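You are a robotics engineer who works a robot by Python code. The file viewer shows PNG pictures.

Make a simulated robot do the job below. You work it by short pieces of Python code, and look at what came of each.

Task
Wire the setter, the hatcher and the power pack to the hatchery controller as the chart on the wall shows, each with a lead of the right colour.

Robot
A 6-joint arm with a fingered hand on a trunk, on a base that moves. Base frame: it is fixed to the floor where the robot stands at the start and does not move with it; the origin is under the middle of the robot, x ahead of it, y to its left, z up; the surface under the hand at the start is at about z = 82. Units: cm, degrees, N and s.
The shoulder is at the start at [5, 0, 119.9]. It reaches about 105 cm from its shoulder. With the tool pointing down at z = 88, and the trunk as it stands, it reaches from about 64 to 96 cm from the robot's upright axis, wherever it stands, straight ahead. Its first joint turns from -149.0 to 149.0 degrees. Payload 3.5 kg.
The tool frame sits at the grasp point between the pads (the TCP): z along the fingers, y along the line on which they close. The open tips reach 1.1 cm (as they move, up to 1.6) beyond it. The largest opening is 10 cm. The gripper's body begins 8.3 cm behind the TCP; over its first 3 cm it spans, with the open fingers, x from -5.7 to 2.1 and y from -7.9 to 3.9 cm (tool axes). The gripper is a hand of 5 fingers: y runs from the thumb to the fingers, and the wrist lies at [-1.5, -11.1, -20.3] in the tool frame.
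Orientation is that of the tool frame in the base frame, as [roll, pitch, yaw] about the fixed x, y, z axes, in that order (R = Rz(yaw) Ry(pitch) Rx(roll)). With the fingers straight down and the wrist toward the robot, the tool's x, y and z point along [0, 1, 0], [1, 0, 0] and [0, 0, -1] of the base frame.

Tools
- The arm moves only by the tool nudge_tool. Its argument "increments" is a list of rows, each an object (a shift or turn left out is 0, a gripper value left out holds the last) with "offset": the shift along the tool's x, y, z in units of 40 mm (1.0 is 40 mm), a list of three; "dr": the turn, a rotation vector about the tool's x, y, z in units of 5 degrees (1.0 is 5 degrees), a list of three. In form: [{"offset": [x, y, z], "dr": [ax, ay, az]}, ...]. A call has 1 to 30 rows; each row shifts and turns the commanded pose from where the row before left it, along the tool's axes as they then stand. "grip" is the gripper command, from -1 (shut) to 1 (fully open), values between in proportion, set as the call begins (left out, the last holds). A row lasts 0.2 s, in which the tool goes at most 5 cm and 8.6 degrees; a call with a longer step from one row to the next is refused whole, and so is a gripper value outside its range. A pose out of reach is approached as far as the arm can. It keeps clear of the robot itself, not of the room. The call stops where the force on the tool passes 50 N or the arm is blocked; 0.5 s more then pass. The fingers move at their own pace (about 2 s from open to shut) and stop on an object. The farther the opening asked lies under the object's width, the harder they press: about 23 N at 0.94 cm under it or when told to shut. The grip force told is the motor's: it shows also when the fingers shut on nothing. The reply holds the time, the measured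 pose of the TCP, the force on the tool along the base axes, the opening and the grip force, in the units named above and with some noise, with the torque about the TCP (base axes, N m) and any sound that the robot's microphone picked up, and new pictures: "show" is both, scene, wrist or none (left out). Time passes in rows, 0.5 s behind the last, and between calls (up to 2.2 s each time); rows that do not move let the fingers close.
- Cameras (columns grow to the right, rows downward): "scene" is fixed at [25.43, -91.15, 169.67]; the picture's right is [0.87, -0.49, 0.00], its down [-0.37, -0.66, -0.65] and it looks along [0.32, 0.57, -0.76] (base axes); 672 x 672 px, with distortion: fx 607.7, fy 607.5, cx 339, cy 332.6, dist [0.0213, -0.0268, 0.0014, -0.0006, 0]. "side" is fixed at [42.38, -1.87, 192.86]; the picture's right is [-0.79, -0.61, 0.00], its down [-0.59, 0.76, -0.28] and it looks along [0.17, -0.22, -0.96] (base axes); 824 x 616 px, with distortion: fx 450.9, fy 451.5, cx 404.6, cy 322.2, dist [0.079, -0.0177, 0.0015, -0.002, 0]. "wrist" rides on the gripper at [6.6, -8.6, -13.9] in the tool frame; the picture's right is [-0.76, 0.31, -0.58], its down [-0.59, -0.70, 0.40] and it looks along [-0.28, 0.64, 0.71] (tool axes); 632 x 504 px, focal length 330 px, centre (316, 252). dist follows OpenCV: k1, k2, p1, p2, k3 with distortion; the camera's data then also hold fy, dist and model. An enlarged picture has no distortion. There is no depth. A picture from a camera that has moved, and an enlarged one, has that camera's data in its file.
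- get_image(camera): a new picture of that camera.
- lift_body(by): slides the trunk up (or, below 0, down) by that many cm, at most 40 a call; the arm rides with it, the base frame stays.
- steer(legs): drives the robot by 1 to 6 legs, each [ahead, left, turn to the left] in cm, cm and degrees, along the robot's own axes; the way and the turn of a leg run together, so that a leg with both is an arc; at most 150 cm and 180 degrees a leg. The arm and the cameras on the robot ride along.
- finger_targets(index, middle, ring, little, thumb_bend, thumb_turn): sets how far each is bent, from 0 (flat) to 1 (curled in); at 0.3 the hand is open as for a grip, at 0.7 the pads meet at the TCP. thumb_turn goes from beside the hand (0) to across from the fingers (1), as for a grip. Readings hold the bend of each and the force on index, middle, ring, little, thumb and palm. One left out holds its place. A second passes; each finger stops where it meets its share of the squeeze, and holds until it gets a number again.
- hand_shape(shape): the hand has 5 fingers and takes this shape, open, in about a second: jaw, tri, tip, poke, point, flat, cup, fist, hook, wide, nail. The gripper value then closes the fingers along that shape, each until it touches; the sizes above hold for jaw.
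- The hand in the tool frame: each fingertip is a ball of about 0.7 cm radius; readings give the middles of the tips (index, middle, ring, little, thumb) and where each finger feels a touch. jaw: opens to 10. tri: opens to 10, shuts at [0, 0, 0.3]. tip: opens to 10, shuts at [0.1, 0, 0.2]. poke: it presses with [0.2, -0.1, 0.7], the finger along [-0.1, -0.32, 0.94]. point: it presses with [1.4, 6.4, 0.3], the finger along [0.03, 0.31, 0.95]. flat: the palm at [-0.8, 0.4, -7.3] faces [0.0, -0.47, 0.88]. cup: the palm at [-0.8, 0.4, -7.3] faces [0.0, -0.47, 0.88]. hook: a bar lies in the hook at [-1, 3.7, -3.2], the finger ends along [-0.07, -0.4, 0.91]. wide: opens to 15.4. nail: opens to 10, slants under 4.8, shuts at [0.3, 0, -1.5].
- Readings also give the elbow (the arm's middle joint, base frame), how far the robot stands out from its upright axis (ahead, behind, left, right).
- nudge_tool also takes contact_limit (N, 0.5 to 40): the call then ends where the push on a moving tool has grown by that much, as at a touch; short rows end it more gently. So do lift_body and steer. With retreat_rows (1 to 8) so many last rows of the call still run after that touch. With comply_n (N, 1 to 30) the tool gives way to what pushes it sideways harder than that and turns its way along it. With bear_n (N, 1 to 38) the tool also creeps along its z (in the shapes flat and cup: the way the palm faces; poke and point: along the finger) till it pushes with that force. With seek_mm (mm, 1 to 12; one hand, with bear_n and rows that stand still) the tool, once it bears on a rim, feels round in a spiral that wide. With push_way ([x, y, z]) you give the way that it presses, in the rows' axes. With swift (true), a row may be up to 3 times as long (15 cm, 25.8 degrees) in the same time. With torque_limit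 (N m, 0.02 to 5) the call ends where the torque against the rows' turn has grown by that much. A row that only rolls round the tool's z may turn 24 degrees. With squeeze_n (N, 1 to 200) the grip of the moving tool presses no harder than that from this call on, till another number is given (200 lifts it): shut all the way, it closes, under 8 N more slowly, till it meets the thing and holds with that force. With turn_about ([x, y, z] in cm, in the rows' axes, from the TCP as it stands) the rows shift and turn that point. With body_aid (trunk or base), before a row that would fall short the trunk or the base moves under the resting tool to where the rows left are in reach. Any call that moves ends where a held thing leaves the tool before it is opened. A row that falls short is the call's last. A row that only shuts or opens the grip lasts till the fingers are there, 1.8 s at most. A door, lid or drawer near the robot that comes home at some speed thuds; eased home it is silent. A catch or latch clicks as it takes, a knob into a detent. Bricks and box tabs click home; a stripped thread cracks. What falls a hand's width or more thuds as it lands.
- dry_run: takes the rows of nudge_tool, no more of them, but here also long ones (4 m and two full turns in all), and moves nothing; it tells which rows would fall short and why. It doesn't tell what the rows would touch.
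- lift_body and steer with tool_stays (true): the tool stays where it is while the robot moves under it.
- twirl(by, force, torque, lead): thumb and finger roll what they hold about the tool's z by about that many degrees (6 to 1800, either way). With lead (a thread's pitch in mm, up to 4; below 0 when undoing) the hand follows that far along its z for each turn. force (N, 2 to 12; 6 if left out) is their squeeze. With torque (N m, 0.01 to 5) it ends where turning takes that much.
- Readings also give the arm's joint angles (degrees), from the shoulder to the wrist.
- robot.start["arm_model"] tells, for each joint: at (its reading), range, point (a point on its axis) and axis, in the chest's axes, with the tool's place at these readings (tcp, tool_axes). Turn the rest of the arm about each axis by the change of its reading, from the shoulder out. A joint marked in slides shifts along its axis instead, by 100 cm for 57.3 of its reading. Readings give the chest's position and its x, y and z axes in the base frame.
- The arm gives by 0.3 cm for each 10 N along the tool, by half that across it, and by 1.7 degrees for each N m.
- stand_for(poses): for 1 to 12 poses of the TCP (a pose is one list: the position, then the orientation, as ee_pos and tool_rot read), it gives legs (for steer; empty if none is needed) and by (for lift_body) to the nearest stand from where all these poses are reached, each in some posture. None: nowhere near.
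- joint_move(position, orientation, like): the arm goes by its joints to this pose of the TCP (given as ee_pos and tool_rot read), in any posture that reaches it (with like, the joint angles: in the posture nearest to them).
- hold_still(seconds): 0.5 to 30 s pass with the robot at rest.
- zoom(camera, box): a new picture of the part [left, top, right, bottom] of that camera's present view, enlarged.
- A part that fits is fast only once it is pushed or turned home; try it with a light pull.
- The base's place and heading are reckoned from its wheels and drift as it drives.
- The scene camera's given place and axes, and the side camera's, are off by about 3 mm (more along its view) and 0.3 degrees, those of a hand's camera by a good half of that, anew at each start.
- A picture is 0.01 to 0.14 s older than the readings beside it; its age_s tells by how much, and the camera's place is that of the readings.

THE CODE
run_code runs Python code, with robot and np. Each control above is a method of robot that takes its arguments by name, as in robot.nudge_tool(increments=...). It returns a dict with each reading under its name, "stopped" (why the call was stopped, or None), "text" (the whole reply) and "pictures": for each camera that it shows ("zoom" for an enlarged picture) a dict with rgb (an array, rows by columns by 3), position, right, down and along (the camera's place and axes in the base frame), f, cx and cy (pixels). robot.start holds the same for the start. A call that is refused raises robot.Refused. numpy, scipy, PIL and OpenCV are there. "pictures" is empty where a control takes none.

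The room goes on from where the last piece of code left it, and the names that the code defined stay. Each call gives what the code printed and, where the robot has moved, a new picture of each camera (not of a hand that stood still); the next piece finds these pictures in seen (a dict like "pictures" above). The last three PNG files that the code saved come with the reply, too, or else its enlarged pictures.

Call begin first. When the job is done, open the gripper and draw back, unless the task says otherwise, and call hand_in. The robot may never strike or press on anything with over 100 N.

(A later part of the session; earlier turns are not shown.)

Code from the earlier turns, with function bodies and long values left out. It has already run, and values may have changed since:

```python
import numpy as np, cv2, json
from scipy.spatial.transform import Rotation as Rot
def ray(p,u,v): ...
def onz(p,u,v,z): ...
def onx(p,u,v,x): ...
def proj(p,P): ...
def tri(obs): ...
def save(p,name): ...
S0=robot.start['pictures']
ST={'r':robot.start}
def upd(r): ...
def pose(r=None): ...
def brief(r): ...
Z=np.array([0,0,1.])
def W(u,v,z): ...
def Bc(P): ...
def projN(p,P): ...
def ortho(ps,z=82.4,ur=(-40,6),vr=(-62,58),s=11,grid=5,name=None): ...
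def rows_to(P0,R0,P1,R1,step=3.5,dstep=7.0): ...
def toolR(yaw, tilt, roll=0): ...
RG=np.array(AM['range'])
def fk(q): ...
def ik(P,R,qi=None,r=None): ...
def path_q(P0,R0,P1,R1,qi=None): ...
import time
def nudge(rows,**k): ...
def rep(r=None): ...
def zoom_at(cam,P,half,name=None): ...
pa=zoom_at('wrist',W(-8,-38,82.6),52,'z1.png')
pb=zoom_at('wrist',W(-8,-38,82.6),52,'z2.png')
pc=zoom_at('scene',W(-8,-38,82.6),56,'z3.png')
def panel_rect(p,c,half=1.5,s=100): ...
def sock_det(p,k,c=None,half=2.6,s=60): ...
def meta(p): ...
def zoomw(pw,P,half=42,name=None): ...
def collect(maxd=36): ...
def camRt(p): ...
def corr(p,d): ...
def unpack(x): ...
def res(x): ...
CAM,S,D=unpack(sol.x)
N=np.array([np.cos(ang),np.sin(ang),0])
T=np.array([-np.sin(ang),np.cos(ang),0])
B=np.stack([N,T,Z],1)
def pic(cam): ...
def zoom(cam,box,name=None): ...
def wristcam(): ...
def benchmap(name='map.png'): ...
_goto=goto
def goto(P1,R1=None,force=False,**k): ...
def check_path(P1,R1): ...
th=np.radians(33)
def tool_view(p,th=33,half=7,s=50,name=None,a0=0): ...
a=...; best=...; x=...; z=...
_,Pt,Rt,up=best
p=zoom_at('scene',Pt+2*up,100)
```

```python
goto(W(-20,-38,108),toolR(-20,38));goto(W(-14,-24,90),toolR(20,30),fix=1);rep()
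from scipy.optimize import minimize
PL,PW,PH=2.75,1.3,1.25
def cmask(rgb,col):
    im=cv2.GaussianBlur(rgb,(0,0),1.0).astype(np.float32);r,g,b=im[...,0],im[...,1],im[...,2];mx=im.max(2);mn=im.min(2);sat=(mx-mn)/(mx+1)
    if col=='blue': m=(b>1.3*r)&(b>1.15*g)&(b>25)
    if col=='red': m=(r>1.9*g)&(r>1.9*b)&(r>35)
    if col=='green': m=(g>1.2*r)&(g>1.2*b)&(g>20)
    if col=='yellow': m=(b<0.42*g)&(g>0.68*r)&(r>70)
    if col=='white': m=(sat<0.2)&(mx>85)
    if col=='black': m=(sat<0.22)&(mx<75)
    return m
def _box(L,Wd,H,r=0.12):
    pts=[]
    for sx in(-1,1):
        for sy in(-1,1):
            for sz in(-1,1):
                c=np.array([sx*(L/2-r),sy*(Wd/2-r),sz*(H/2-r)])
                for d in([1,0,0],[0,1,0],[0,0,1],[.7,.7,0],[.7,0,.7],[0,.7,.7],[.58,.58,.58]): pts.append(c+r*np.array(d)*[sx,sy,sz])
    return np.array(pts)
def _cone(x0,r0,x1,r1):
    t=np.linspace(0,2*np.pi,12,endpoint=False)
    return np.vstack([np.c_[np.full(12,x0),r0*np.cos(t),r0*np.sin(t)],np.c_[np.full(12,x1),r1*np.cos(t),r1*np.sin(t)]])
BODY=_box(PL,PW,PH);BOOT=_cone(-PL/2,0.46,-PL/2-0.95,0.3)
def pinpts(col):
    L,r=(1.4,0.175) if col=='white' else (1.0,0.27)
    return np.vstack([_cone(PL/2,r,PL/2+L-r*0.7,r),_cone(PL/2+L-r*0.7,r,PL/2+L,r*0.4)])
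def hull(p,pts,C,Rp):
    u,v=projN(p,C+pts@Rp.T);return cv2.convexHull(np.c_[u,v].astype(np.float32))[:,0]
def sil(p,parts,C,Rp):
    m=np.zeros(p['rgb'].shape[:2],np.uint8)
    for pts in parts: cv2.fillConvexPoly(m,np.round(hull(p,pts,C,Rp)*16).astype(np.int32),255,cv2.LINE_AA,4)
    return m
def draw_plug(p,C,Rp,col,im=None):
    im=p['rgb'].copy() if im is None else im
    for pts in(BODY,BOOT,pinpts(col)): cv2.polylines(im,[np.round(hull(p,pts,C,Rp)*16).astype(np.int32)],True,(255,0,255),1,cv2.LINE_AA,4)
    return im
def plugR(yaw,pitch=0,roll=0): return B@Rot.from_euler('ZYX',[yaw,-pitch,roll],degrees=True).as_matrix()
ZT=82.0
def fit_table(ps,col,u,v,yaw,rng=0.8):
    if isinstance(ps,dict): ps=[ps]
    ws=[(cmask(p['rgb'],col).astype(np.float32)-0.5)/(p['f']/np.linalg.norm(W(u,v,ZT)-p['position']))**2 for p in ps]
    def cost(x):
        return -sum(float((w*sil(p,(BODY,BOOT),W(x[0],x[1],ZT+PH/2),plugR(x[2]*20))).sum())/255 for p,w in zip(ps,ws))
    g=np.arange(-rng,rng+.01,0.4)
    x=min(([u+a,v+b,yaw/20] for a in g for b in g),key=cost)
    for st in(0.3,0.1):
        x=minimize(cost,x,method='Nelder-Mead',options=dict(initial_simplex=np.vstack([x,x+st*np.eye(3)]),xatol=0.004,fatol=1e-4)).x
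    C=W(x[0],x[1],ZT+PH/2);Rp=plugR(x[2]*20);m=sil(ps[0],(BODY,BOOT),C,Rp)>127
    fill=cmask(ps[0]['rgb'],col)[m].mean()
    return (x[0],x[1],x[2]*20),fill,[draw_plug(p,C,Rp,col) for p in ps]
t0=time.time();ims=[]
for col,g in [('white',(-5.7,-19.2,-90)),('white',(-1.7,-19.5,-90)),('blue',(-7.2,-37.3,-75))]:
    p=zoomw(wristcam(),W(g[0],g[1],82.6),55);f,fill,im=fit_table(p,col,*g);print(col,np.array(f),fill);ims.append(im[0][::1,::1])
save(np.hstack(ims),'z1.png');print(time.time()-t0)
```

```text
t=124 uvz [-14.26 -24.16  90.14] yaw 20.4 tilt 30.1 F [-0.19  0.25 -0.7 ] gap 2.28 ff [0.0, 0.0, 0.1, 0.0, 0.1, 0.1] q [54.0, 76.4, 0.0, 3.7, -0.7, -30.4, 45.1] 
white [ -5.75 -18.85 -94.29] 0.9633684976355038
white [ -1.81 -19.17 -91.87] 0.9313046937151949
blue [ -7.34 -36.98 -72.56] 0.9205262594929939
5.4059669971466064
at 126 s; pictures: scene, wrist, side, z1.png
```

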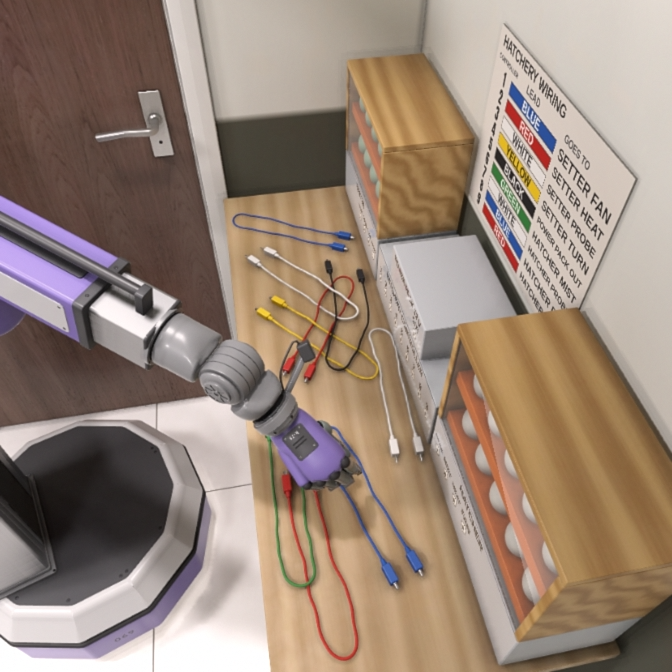

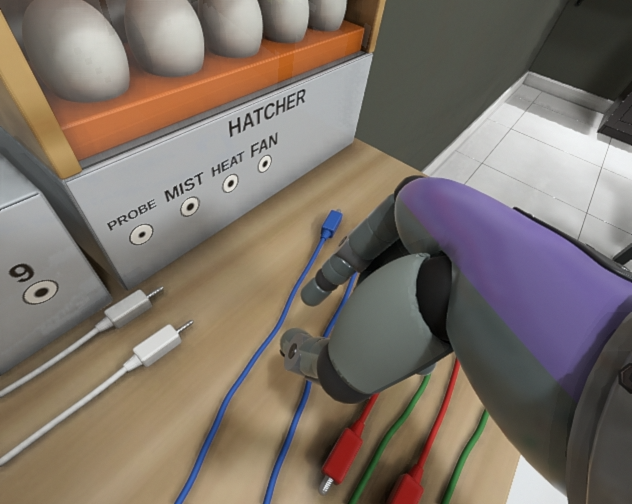

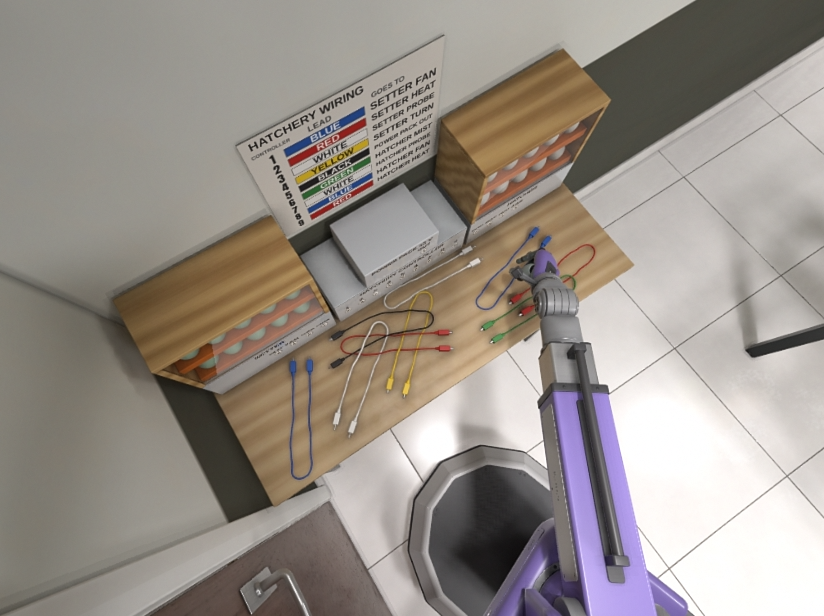

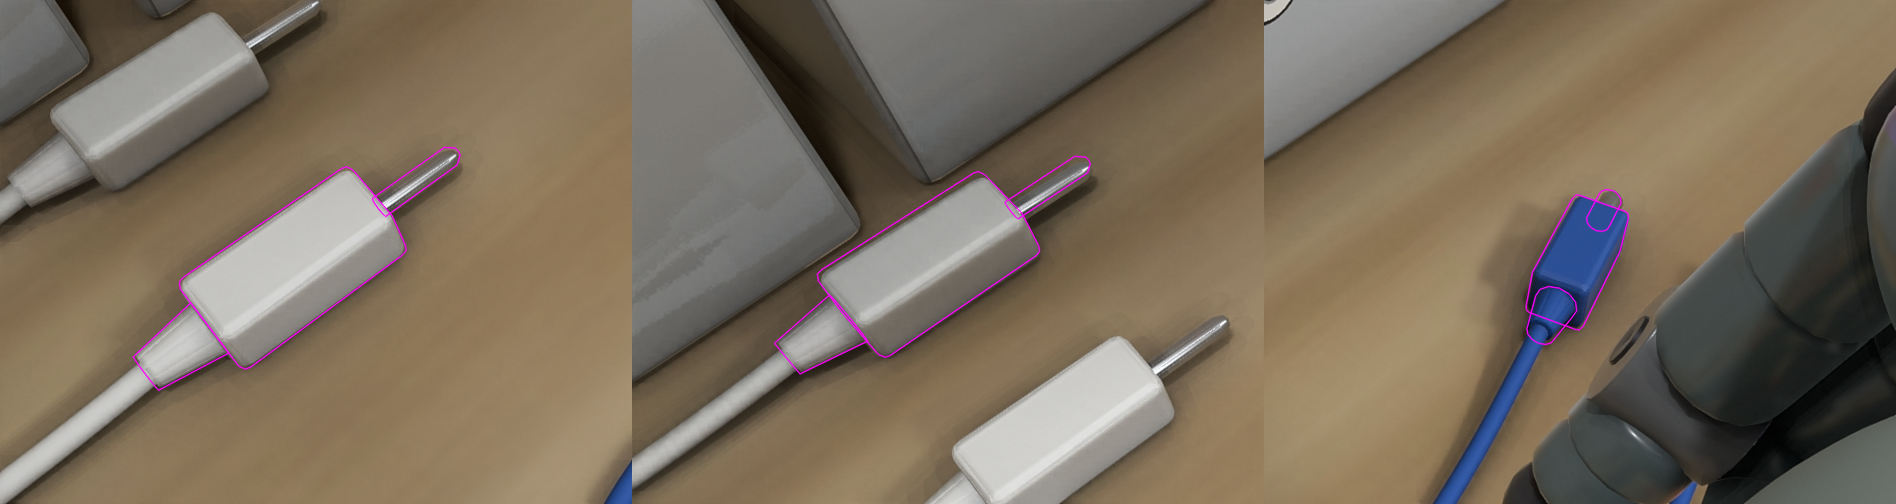

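```python
ps=[corr(pa,CAM['wrist']),corr(pb,CAM['wrist']),corr(pc,CAM['scene']),p]
ws=[(cmask(q['rgb'],'blue').astype(np.float32)-0.5)/(q['f']/np.linalg.norm(W(-7,-37,82.6)-q['position']))**2 for q in ps]
def cost(x):
    bd=_box(x[4],x[5],x[6]);bt=_cone(-x[4]/2,0.45,-x[4]/2-0.95,0.28)
    return -sum(float((w*sil(q,(bd,bt),W(x[0],x[1],x[3]),plugR(x[2]*20))).sum())/255 for q,w in zip(ps,ws))
x=np.array([-7.34,-36.98,-72.5/20,82.6,2.7,1.25,1.2])
for st in(.15,.05): x=minimize(cost,x,method='Nelder-Mead',options=dict(initial_simplex=np.vstack([x,x+st*np.eye(7)]),xatol=0.003,fatol=1e-4,maxfev=1500)).x
print(x)
def grip(g,n=3,**k): return nudge([{}]*n,grip=g,**k)
grip(-0.2);r=grip(-0.56);print(r['finger_gap'],r['fingertips'][0],r['fingertips'][4])
goto(W(-10,-19,90),toolR(60,20));goto(W(-7.5,-22,87.5),toolR(85.7,12),fix=1);rep()
p=zoomw(wristcam(),W(-5.75,-18.85,82.6),55);f,fill,im=fit_table(p,'white',-5.75,-18.85,-94);print(f,fill);save(im[0],'z1.png')
```

```text
[ -7.23 -37.21  -3.69  82.41   2.71   1.2    1.25]
2.07 [-0.05, 1.8, 0.44] [-0.01, -1.76, 0.31]
t=138 uvz [ -7.44 -22.05  87.67] yaw 85.5 tilt 12.0 F [-0.72 -0.98  0.  ] gap 2.08 ff [0.0, 0.0, 0.0, 0.0, 0.0, 0.1] q [55.5, 79.2, 0.0, 11.1, 33.7, -56.1, -41.6] 
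(np.float64(-5.771181163097759), np.float64(-18.79005410114427), np.float64(-94.6759962765284)) 0.9618978367569533
at 138 s; pictures: scene, wrist, side, z1.png
```

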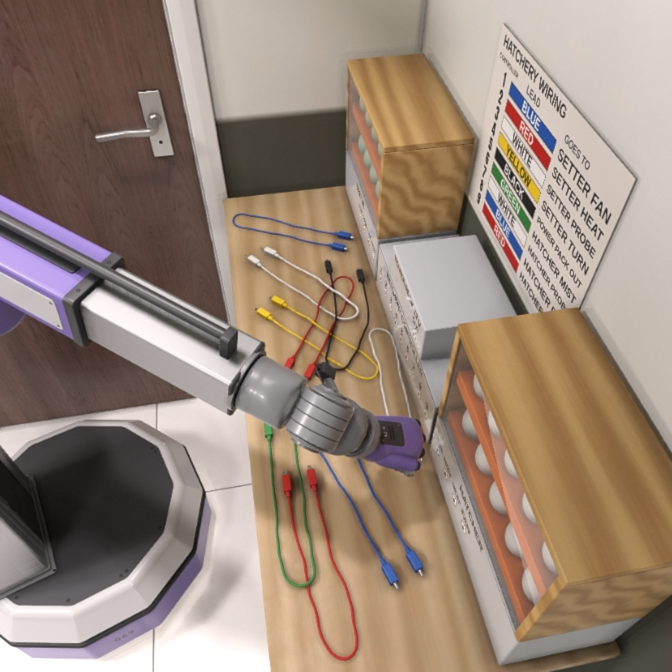

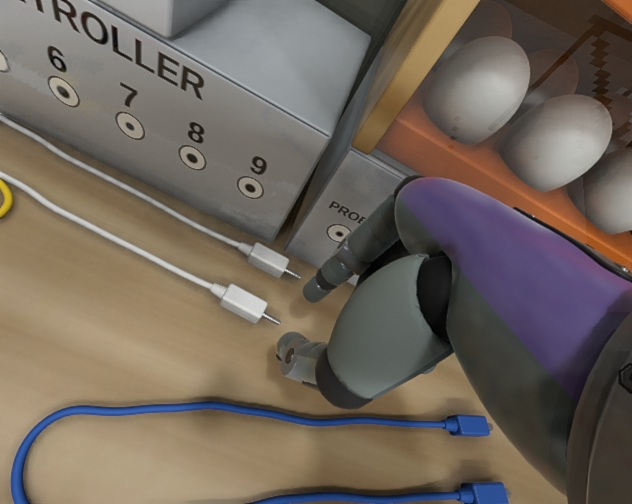

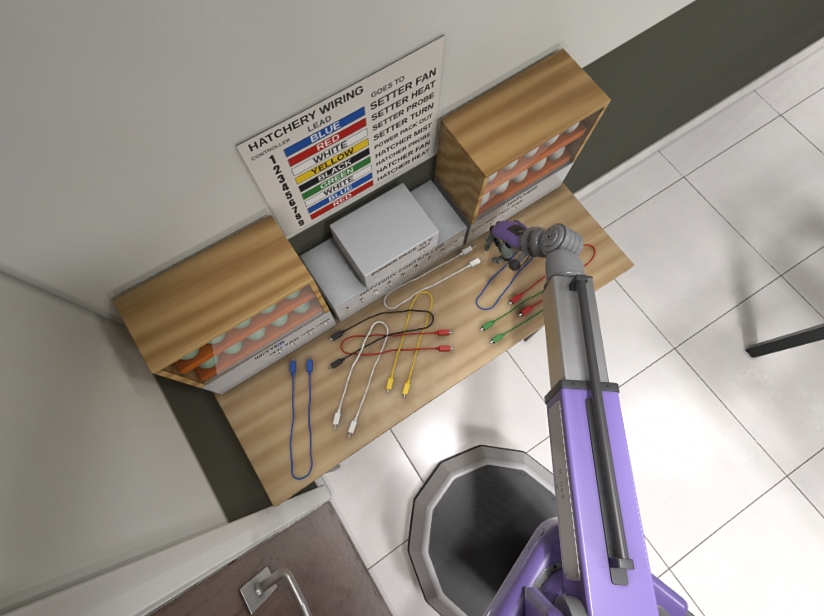

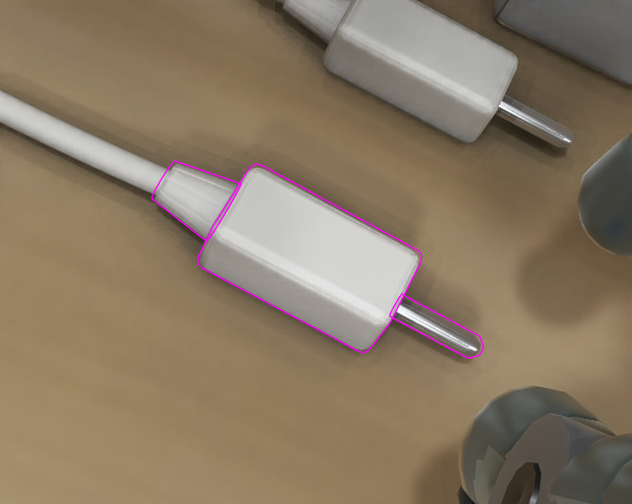

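```python
PL,PW,PH=2.7,1.22,1.22
BODY=_box(PL,PW,PH);BOOT=_cone(-PL/2,0.44,-PL/2-0.95,0.28)
def avg_pose(n=4):
    Ps=[];Rs=[]
    for i in range(n):
        r=upd(robot.hold_still(seconds=0.5));P,R=pose(r);Ps.append(P);Rs.append(R)
    return np.mean(Ps,0),Rot.from_matrix(Rs).mean().as_matrix()
def down_on(u,v,hyaw,tilt,along=0.0,lim=3.0,roll=0):
    R=toolR(hyaw,tilt,roll);a=np.cos(np.radians(hyaw))*N+np.sin(np.radians(hyaw))*T
    off=R@np.array([0.05,0,0.3]);off[2]=0
    P=W(u,v,0)+a*along-off
    goto(P+Z*85.6,R,fix=2)
    goto(P+Z*84.0,R,step=0.8,fix=1)
    r=_goto(P+Z*82.6,R,step=0.12,contact_limit=lim)
    rep();print('err',Bc(pose()[0])[:2]-Bc(P)[:2],'touch',r.get('touch'))
down_on(f[0],f[1],f[2]+180,12)
p1=zoom('wrist',[240,265,380,377],'z1.png')
r=grip(-1,n=4,squeeze_n=8);rep();print(r['fingertips'],r.get('touch'),r['gripper_force'])
p2=zoom('wrist',[240,265,380,377],'z2.png')
```

```text
STOP stopped in row 9: the force on the tool changed by as much as was asked; the commanded pose now lies on the row's line, as far along as the tool got
t=143 uvz [ -5.66 -18.89  83.2 ] yaw 85.4 tilt 12.1 F [ 0.7  -0.82 -0.1 ] gap 2.21 ff [0.1, 0.1, 0.0, 0.1, 0.5, 0.0] q [52.4, 75.4, 0.0, 11.4, 34.4, -51.2, -41.4] stopped in row 9: the force on the tool changed by as much as was asked; the commanded pose now lies on the row's line, as far along as the tool got
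err [0.12 0.02] touch [None, None, None, None, [-0.55, -2.0, 1.08]]
t=145 uvz [ -5.68 -18.88  83.2 ] yaw 85.4 tilt 12.1 F [-0.54  0.09  1.18] gap 1.37 ff [6.6, 0.1, 0.0, 0.1, 7.2, 0.0] q [52.4, 75.4, 0.0, 11.4, 34.4, -51.2, -41.4] 
[[0.0, 1.55, 0.25], [-0.9, -1.16, -3.37], [-2.23, -1.8, -4.42], [-3.2, -1.76, -5.32], [0.12, -0.8, 0.36]] [[-0.01, 1.07, 0.29], None, None, None, [-0.01, -0.32, 0.35]] 3.6
at 145 s; pictures: scene, wrist, side, z1.png, z2.png
```

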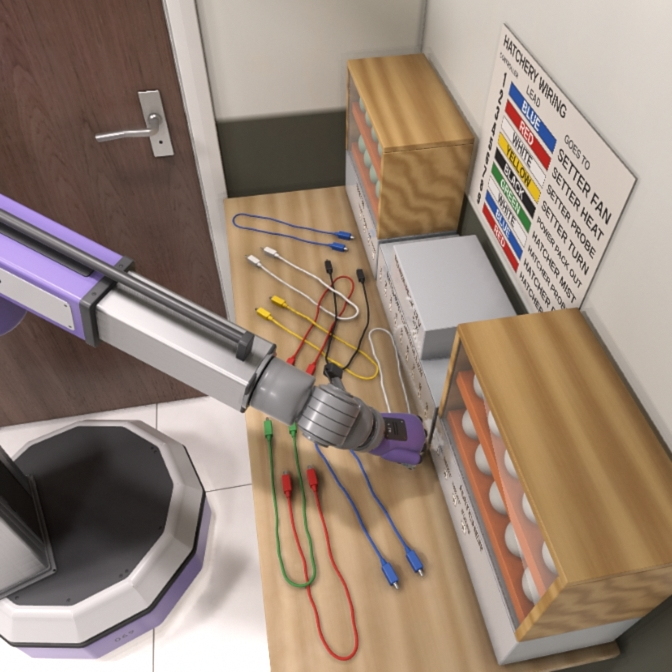

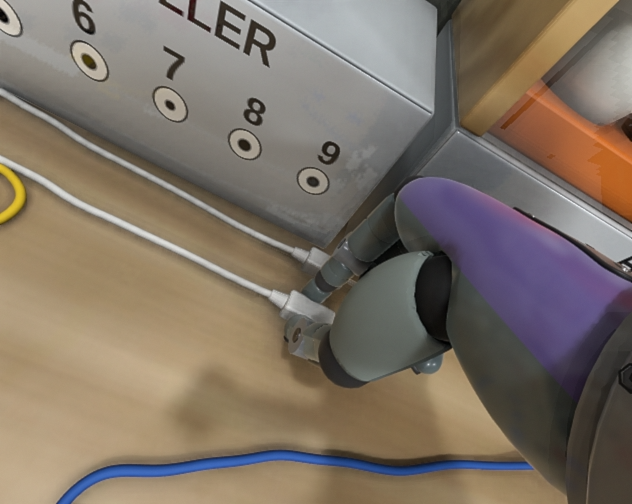

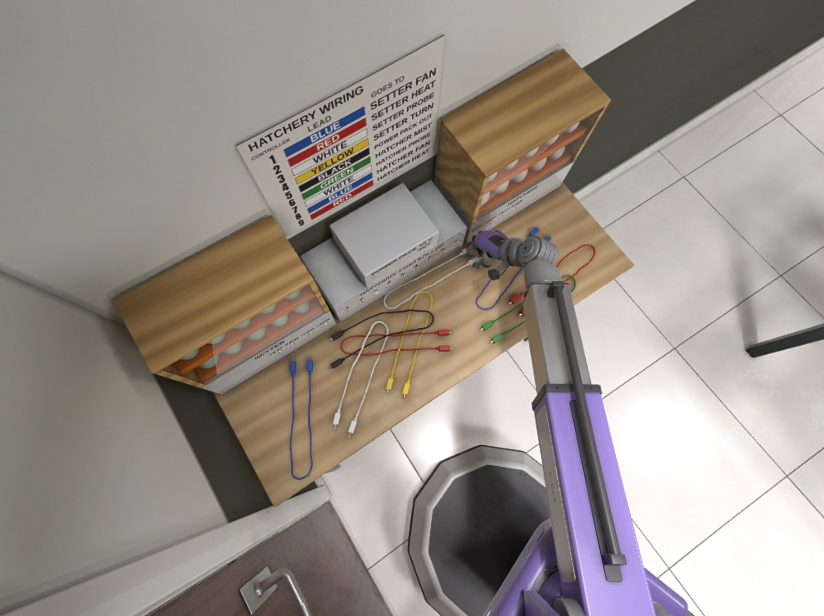

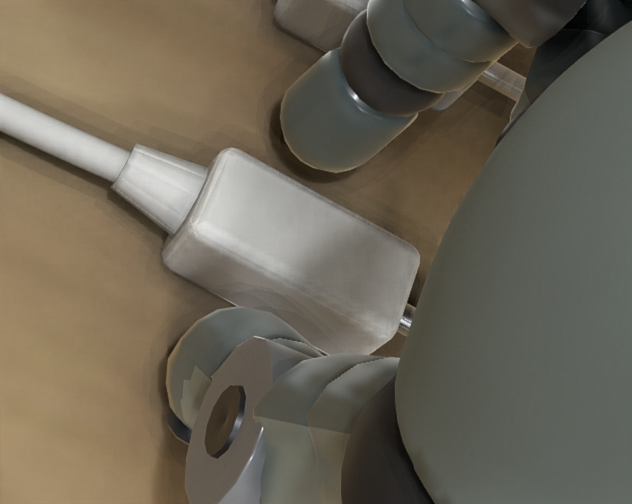

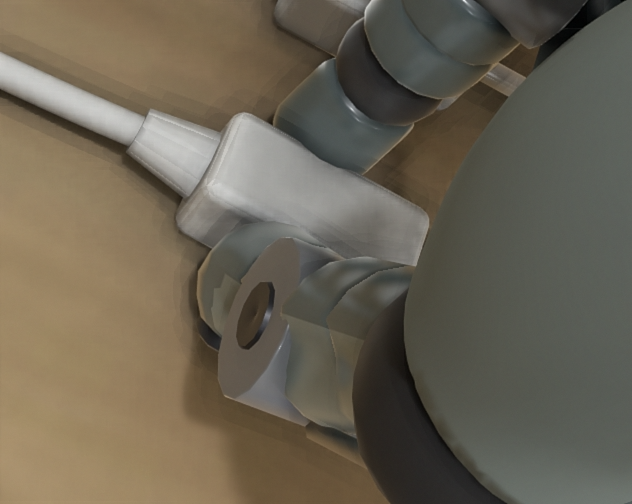

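```python
P,R=pose()
goto(P+Z*1.5,R,step=0.6);rep()
p2=zoom('wrist',[240,265,380,377],'z1.png')
goto(W(-10,-15.5,84.7),toolR(95,12),step=1.5);goto(W(-10,-15.5,84.7),toolR(150,12),dstep=5);rep()
p2=zoom('wrist',[240,265,380,377],'z2.png')
r=_goto(W(-10,-15.5,83.0),toolR(150,12),step=0.15,contact_limit=2.5);rep()
grip(-0.56);rep()
P,R=pose();goto(P+Z*4.5,R,step=1.0);rep()
```

```text
t=146 uvz [ -5.59 -18.85  84.76] yaw 85.4 tilt 12.1 F [ 0.03  1.17 -0.6 ] gap 1.53 ff [3.1, 0.0, 0.0, 0.0, 3.2, 0.0] q [52.4, 76.6, 0.0, 11.1, 33.9, -52.2, -40.6] 
t=150 uvz [ -9.93 -15.63  84.74] yaw 149.9 tilt 12.3 F [ 0.41 -0.28 -0.5 ] gap 1.49 ff [3.2, 0.0, 0.0, 0.0, 3.3, 0.0] q [52.5, 78.0, 0.0, 15.7, 36.3, -92.5, -92.7] 
STOP stopped in row 12: the force on the tool changed by as much as was asked; the commanded pose now lies on the row's line, as far along as the tool got
t=153 uvz [ -9.88 -15.35  83.2 ] yaw 150.2 tilt 12.4 F [-0.25 -0.19  1.1 ] gap 0.82 ff [4.9, 0.0, 0.0, 0.0, 5.8, 0.0] q [52.2, 77.0, 0.0, 15.8, 35.8, -91.5, -93.3] stopped in row 12: the force on the tool changed by as much as was asked; the commanded pose now lies on the row's line, as far along as the tool got
t=155 uvz [ -9.89 -15.36  83.17] yaw 150.2 tilt 12.4 F [0.32 0.12 0.49] gap 2.33 ff [0.0, 0.0, 0.0, 0.0, 0.1, 0.0] q [52.2, 77.0, 0.0, 15.8, 35.8, -91.5, -93.3] 
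t=157 uvz [-10.05 -15.5   87.73] yaw 150.2 tilt 12.4 F [0.38 0.76 0.1 ] gap 2.32 ff [0.0, 0.0, 0.1, 0.1, 0.0, 0.0] q [52.3, 80.4, 0.0, 15.3, 35.9, -94.3, -91.4]
at 157 s; pictures: scene, wrist, side, z1.png, z2.png
```

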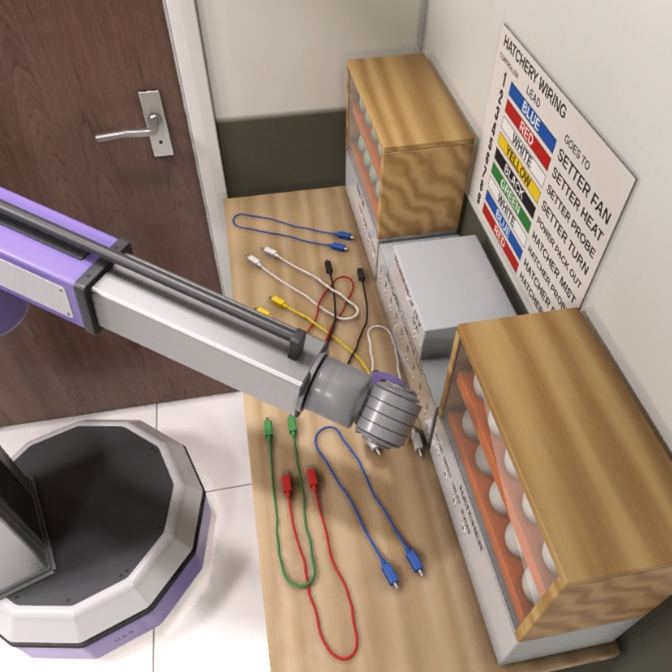

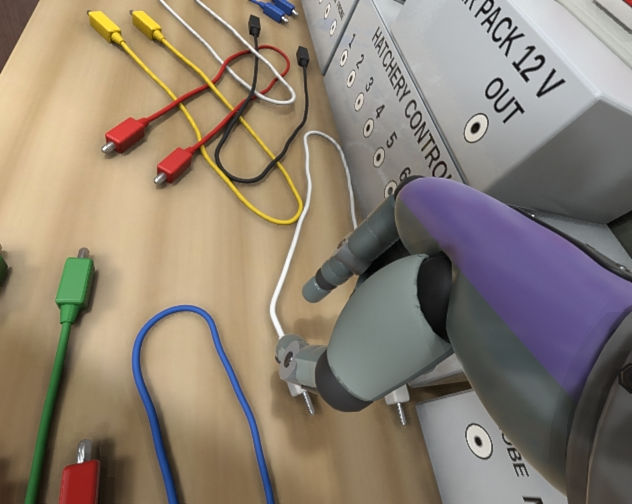

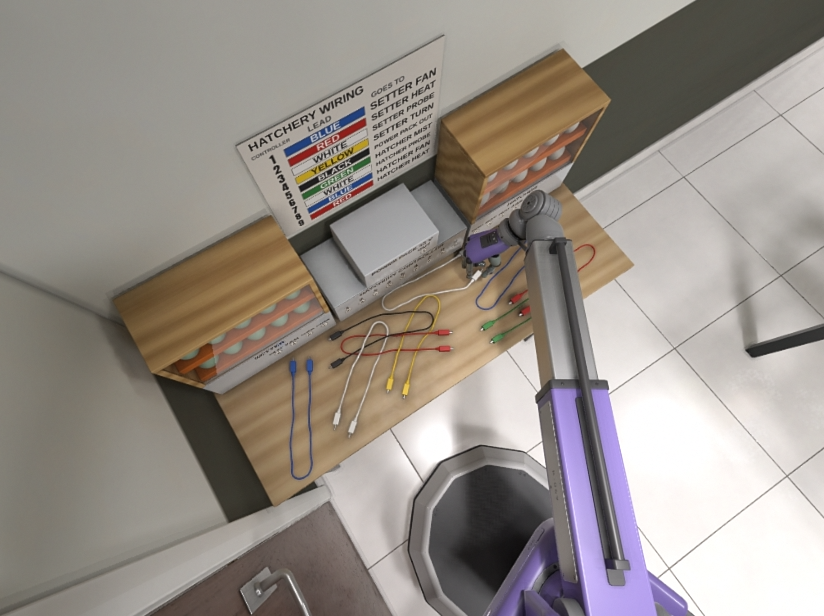

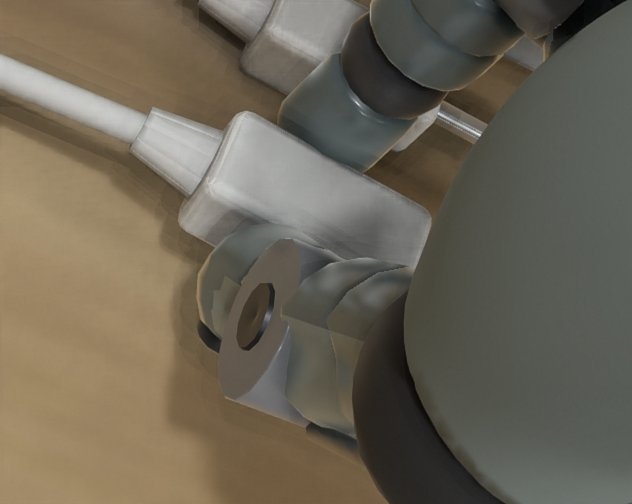

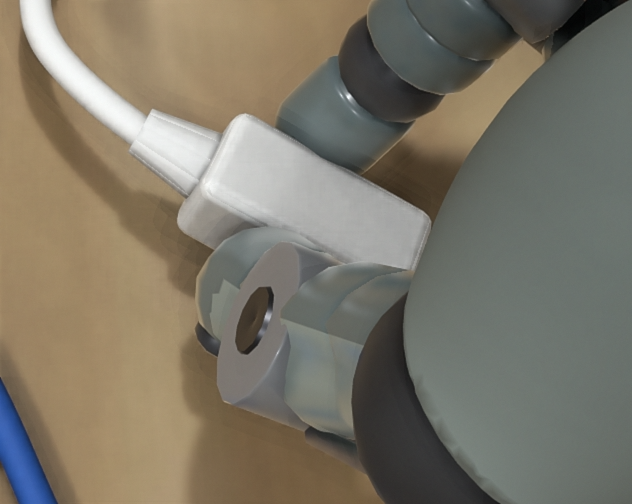

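```python
goto(W(-14,-16,89),toolR(90,20));goto(W(-15,-15,88),toolR(0,35),fix=1);rep()
p=zoomw(wristcam(),W(-9.5,-15.5,82.6),60);f,fill,im=fit_table(p,'white',-9.5,-15.5,-65,rng=1.6);print(f,fill);save(im[0],'z1.png')
```

```text
t=162 uvz [-14.9  -14.93  87.99] yaw 0.0 tilt 34.7 F [ 0.03 -0.09 -0.2 ] gap 2.32 ff [0.1, 0.0, 0.0, 0.0, 0.1, 0.1] q [39.3, 71.3, 0.0, 1.1, -44.0, -35.5, 109.7] 
(np.float64(-8.946279041335519), np.float64(-17.129508414920707), np.float64(-74.03304280526658)) 0.9839458171328233
at 163 s; pictures: scene, wrist, side, z1.png
```

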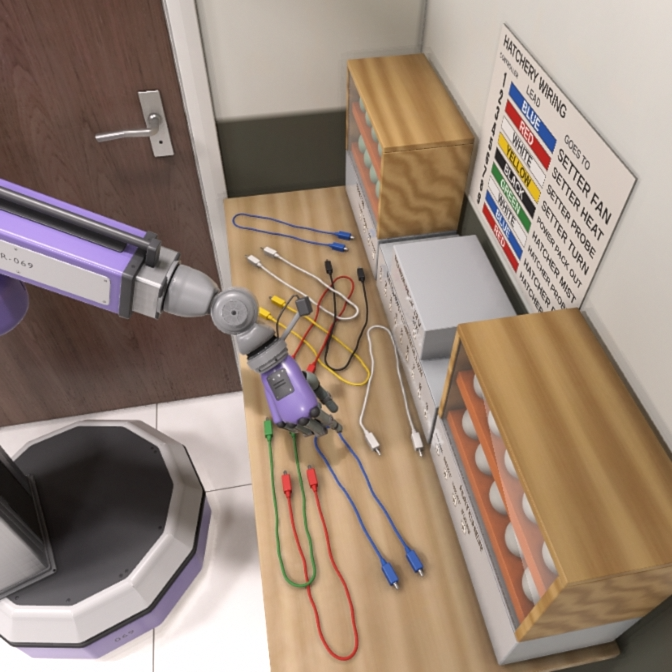

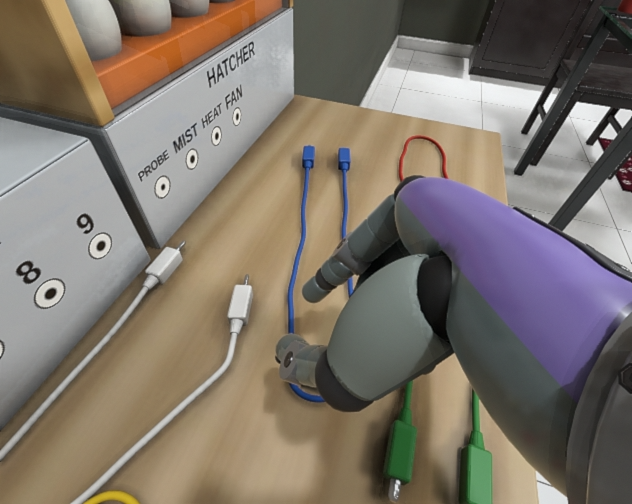

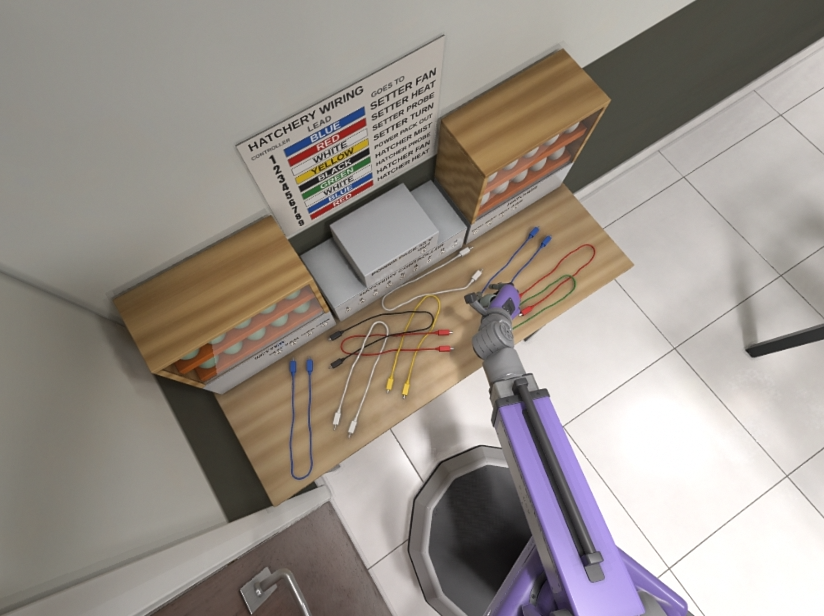

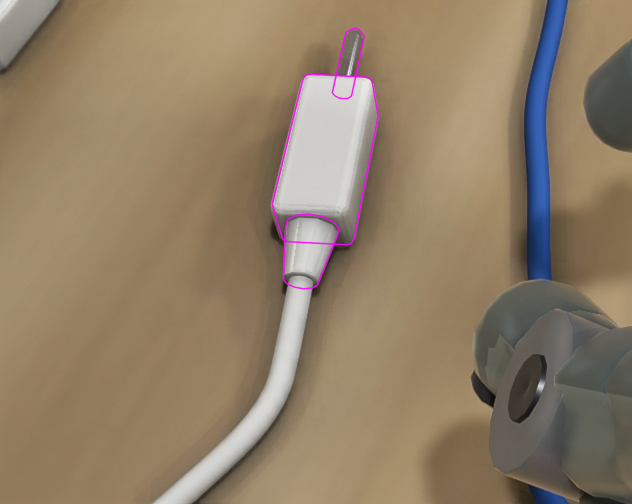

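```python
def look_plug(col,g,name='z1.png',rng=0.8,half=55):
    p=zoomw(wristcam(),W(g[0],g[1],82.6),half);f,fill,im=fit_table(p,col,*g,rng=rng)
    print('plug',col,np.array(f),'fill %.2f'%fill)
    if name: save(im[0],name)
    return f,fill,im[0]
def hdir(yaw): return np.cos(np.radians(yaw))*N+np.sin(np.radians(yaw))*T
def put_down():
    P,R=pose();P1=P.copy();P1[2]=83.9
    if P[2]>84.1: _goto(P1,R,step=0.7)
    P1[2]=82.9;_goto(P1,R,step=0.15,contact_limit=2.5);rep()
    grip(-0.56);P,R=pose();goto(P+Z*4.5,R,step=1.0)
for w in [(-18,-11,150),(-16,-10,185),(-7.5,-10,190)]:
    print(ik(W(w[0],w[1],85),toolR(w[2],-10),[52,78,0,15,36,-92,-92]))
goto(W(-12,-18,88),toolR(60,15));goto(W(-9,-17.1,87),toolR(106,-10))
down_on(f[0],f[1],f[2]+180,-10)
grip(-1,n=4,squeeze_n=10);rep()
P,R=pose();goto(P+Z*1.8,R,step=0.6)
for w in [(-18,-12,140),(-18,-10,180),(-7.5,-10,190)]:
    goto(W(w[0],w[1],85),toolR(w[2],-10),step=1.5,dstep=5);rep()
put_down()
goto(W(-13,-12,89),toolR(95,10));goto(W(-12.5,-10,88),toolR(0,35),fix=1);rep()
```

```text
[  53.63   75.5    -0.      6.09   39.61  -73.75 -109.22]
[  50.62   77.19   -0.     10.43   34.49  -94.07 -133.06]
[  46.7    78.6    -0.     15.05   34.26  -95.82 -133.13]
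STOP stopped in row 9: the force on the tool changed by as much as was asked; the commanded pose now lies on the row's line, as far along as the tool got
t=172 uvz [ -8.85 -17.03  83.34] yaw 105.8 tilt -10.2 F [-0.95  0.94  2.3 ] gap 1.99 ff [0.0, 0.0, 0.0, 0.0, 2.3, 0.1] q [49.4, 74.9, 0.0, 8.3, 28.3, -45.3, -64.8] stopped in row 9: the force on the tool changed by as much as was asked; the commanded pose now lies on the row's line, as far along as the tool got
err [0.1 0.1] touch [None, None, None, None, [0.28, -2.07, 1.27]]
t=174 uvz [ -8.83 -16.99  83.16] yaw 105.8 tilt -10.2 F [-0.59 -0.16  1.61] gap 1.23 ff [2.2, 0.0, 0.0, 0.0, 2.5, 0.0] q [49.5, 74.8, 0.0, 8.3, 28.5, -45.2, -65.0] 
t=177 uvz [-17.89 -12.11  85.18] yaw 140.0 tilt -9.9 F [ 0.44 -0.38 -0.1 ] gap 0.94 ff [4.0, 0.0, 0.0, 0.0, 4.1, 0.1] q [54.0, 75.4, 0.0, 5.3, 39.2, -67.7, -101.6] 
t=179 uvz [-17.99  -9.81  85.07] yaw -180.0 tilt -9.9 F [-0.16  0.79  0.3 ] gap 0.98 ff [4.0, 0.0, 0.0, 0.0, 4.0, 0.1] q [51.9, 76.6, 0.0, 9.0, 35.7, -91.7, -130.3] 
t=181 uvz [ -7.56 -10.13  84.81] yaw -170.3 tilt -10.3 F [-0.73  0.28 -0.2 ] gap 0.92 ff [4.0, 0.0, 0.1, 0.1, 4.1, 0.0] q [46.8, 78.6, 0.0, 15.0, 34.3, -95.3, -133.3] 
STOP stopped in row 7: the force on the tool changed by as much as was asked; the commanded pose now lies on the row's line, as far along as the tool got
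t=184 uvz [ -7.58 -10.06  83.36] yaw -170.3 tilt -10.4 F [-0.16 -0.16  0.2 ] gap 0.82 ff [5.2, 0.1, 0.0, 0.1, 5.6, 0.0] q [46.7, 77.4, 0.0, 15.0, 34.3, -94.3, -133.9] stopped in row 7: the force on the tool changed by as much as was asked; the commanded pose now lies on the row's line, as far along as the tool got
t=193 uvz [-12.44 -10.01  88.  ] yaw 0.1 tilt 34.8 F [ 0.16 -0.16 -0.2 ] gap 2.14 ff [0.0, 0.0, 0.1, 0.1, 0.0, 0.1] q [32.7, 71.4, 0.0, 1.5, -47.9, -39.9, 117.0]
at 193 s; pictures: scene, wrist, side
```

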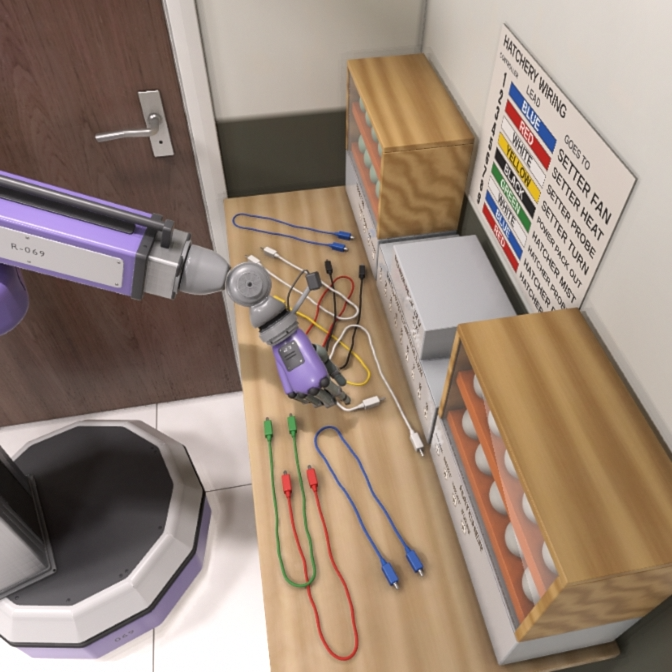

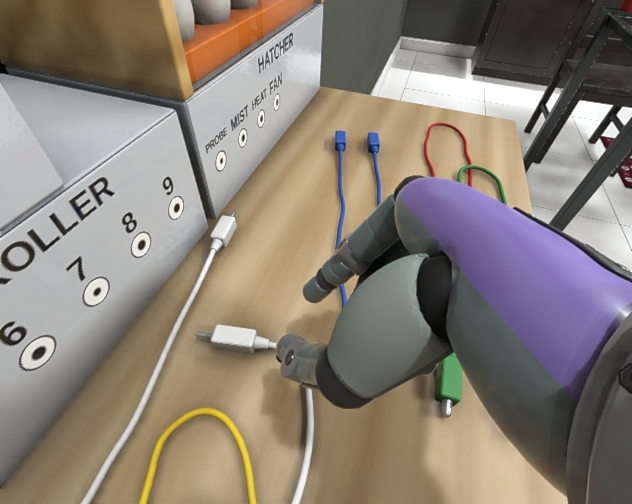

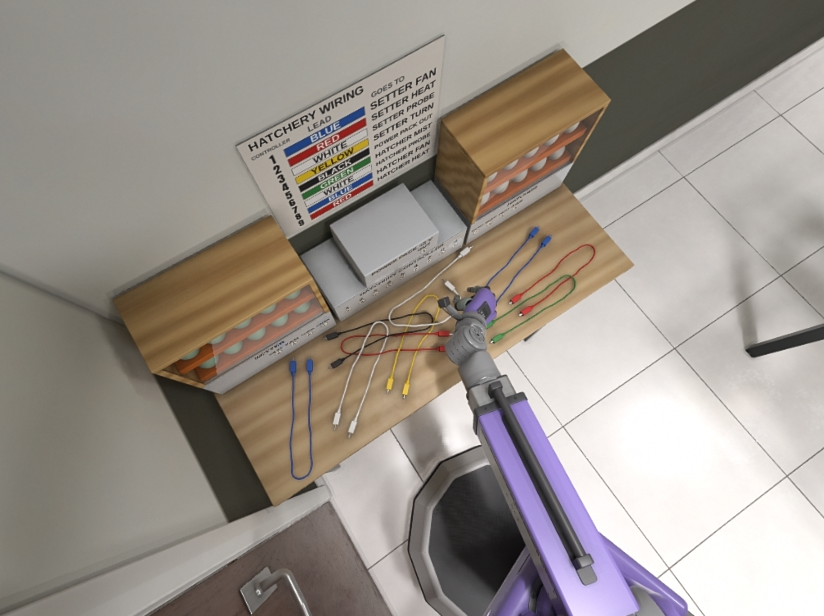

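```python
f,fill,im=look_plug('white',(-7.5,-10.3,10),rng=1.2)
assert fill>0.85
down_on(f[0],f[1],f[2],35,along=-0.2)
r=grip(-1,n=6,squeeze_n=200);rep();print(r['fingertips'],r.get('touch'),r['gripper_force'])
P,R=pose();goto(P+Z*2,R,step=0.6)
goto(W(-6,-8,87.2),toolR(0,35),step=1.0,dstep=4,fix=1);rep();r=ST['r'];print(r['fingertips'],r.get('touch'))
pw=zoom('wrist',[205,255,355,375],'z2.png')
psn=zoom_at('scene',W(-3.5,-8,86.6),56,'z3.png')
```

```text
plug white [-7.48 -9.63  7.92] fill 0.82
Traceback (most recent call last):
  File "code26", line 3, in <module>
    assert fill>0.85
           ^^^^^^^^^
AssertionError
at 193 s; pictures: z1.png
```

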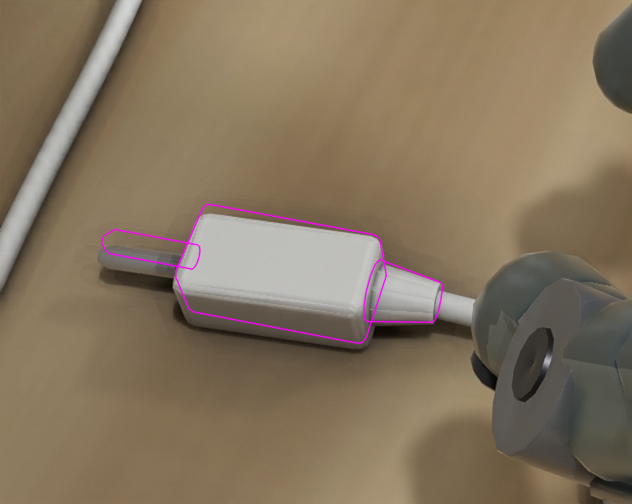

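```python
p=zoomw(wristcam(),W(-7.5,-9.6,82.6),55)
for xy in [(280,315),(280,330),(280,250),(280,360),(280,180),(450,150),(100,400)]:
    c=p['rgb'][xy[1],xy[0]].astype(float);print(xy,c,round((c.max()-c.min())/c.max(),2))
_cm=cmask
def cmask(rgb,col):
    if col!='white': return _cm(rgb,col)
    im=cv2.GaussianBlur(rgb,(0,0),1.0).astype(np.float32);mx=im.max(2);mn=im.min(2);sat=(mx-mn)/(mx+1)
    return (sat<0.29)&(mx>60)
f,fill,im=look_plug('white',(-7.5,-9.6,10))
```

```text
(280, 315) [104.  88.  68.] 0.35
(280, 330) [116.  98.  75.] 0.35
(280, 250) [192. 191. 187.] 0.03
(280, 360) [125. 106.  81.] 0.35
(280, 180) [199. 197. 190.] 0.05
(450, 150) [150. 127.  97.] 0.35
(100, 400) [147. 126.  98.] 0.33
plug white [-7.51 -9.52 11.07] fill 1.00
at 193 s; pictures: z1.png
```

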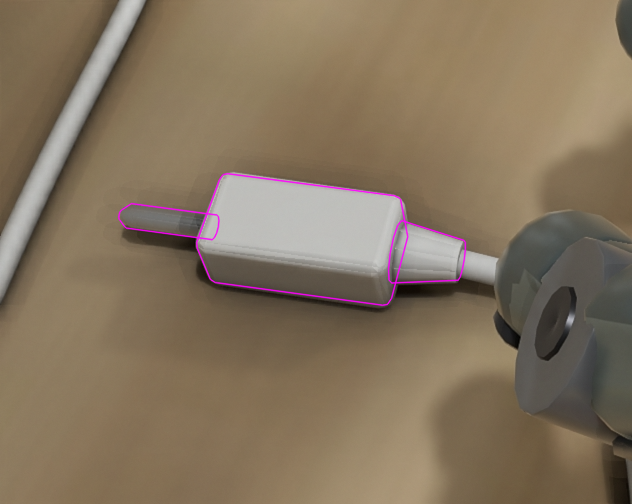

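```python
down_on(f[0],f[1],f[2],35,along=-0.2)
r=grip(-1,n=6,squeeze_n=200);rep();print(r['fingertips'],r.get('touch'),r['gripper_force'])
P,R=pose();goto(P+Z*2,R,step=0.6)
goto(W(-6,-8,87.2),toolR(0,35),step=1.0,dstep=4,fix=1);rep();r=ST['r'];print(r['fingertips'],r.get('touch'))
pw=zoom('wrist',[205,255,355,375],'z2.png')
psn=zoom_at('scene',W(-3.5,-8,86.6),56,'z3.png')
```

```text
STOP stopped in row 9: the force on the tool changed by as much as was asked; the commanded pose now lies on the row's line, as far along as the tool got
t=199 uvz [-7.87 -9.56 83.27] yaw 11.3 tilt 34.9 F [0.69 0.45 0.3 ] gap 2.14 ff [0.1, 0.1, 0.1, 0.0, 0.1, 0.0] q [34.4, 67.9, 0.0, 4.2, -43.2, -28.7, 106.2] stopped in row 9: the force on the tool changed by as much as was asked; the commanded pose now lies on the row's line, as far along as the tool got
err [0.04 0.04] touch None
t=201 uvz [-7.9  -9.64 83.39] yaw 11.3 tilt 34.9 F [0.05 0.3  0.77] gap 0.73 ff [10.7, 0.1, 0.0, 0.0, 10.9, 0.1] q [34.5, 67.8, 0.0, 4.1, -43.2, -28.6, 106.2] 
[[0.15, 1.2, 0.38], [-0.79, -1.59, -4.4], [-2.32, -2.01, -5.18], [-3.16, -1.79, -6.14], [0.1, -0.99, 0.39]] [[0.04, 0.82, 0.32], None, None, None, [0.01, -0.49, 0.3]] 10.3
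t=204 uvz [-6.04 -8.07 87.24] yaw -0.1 tilt 35.2 F [-0.63 -0.   -0.4 ] gap 0.72 ff [10.5, 0.0, 0.0, 0.0, 10.5, 0.0] q [29.1, 72.5, 0.0, 4.8, -48.4, -43.0, 119.6] 
[[0.15, 1.2, 0.38], [-0.88, -1.58, -4.8], [-2.3, -2.0, -5.58], [-3.24, -1.67, -6.35], [0.1, -0.99, 0.39]] [[0.04, 0.79, 0.33], None, None, None, [0.12, -0.5, 0.29]]
at 204 s; pictures: scene, wrist, side, z2.png, z3.png
```

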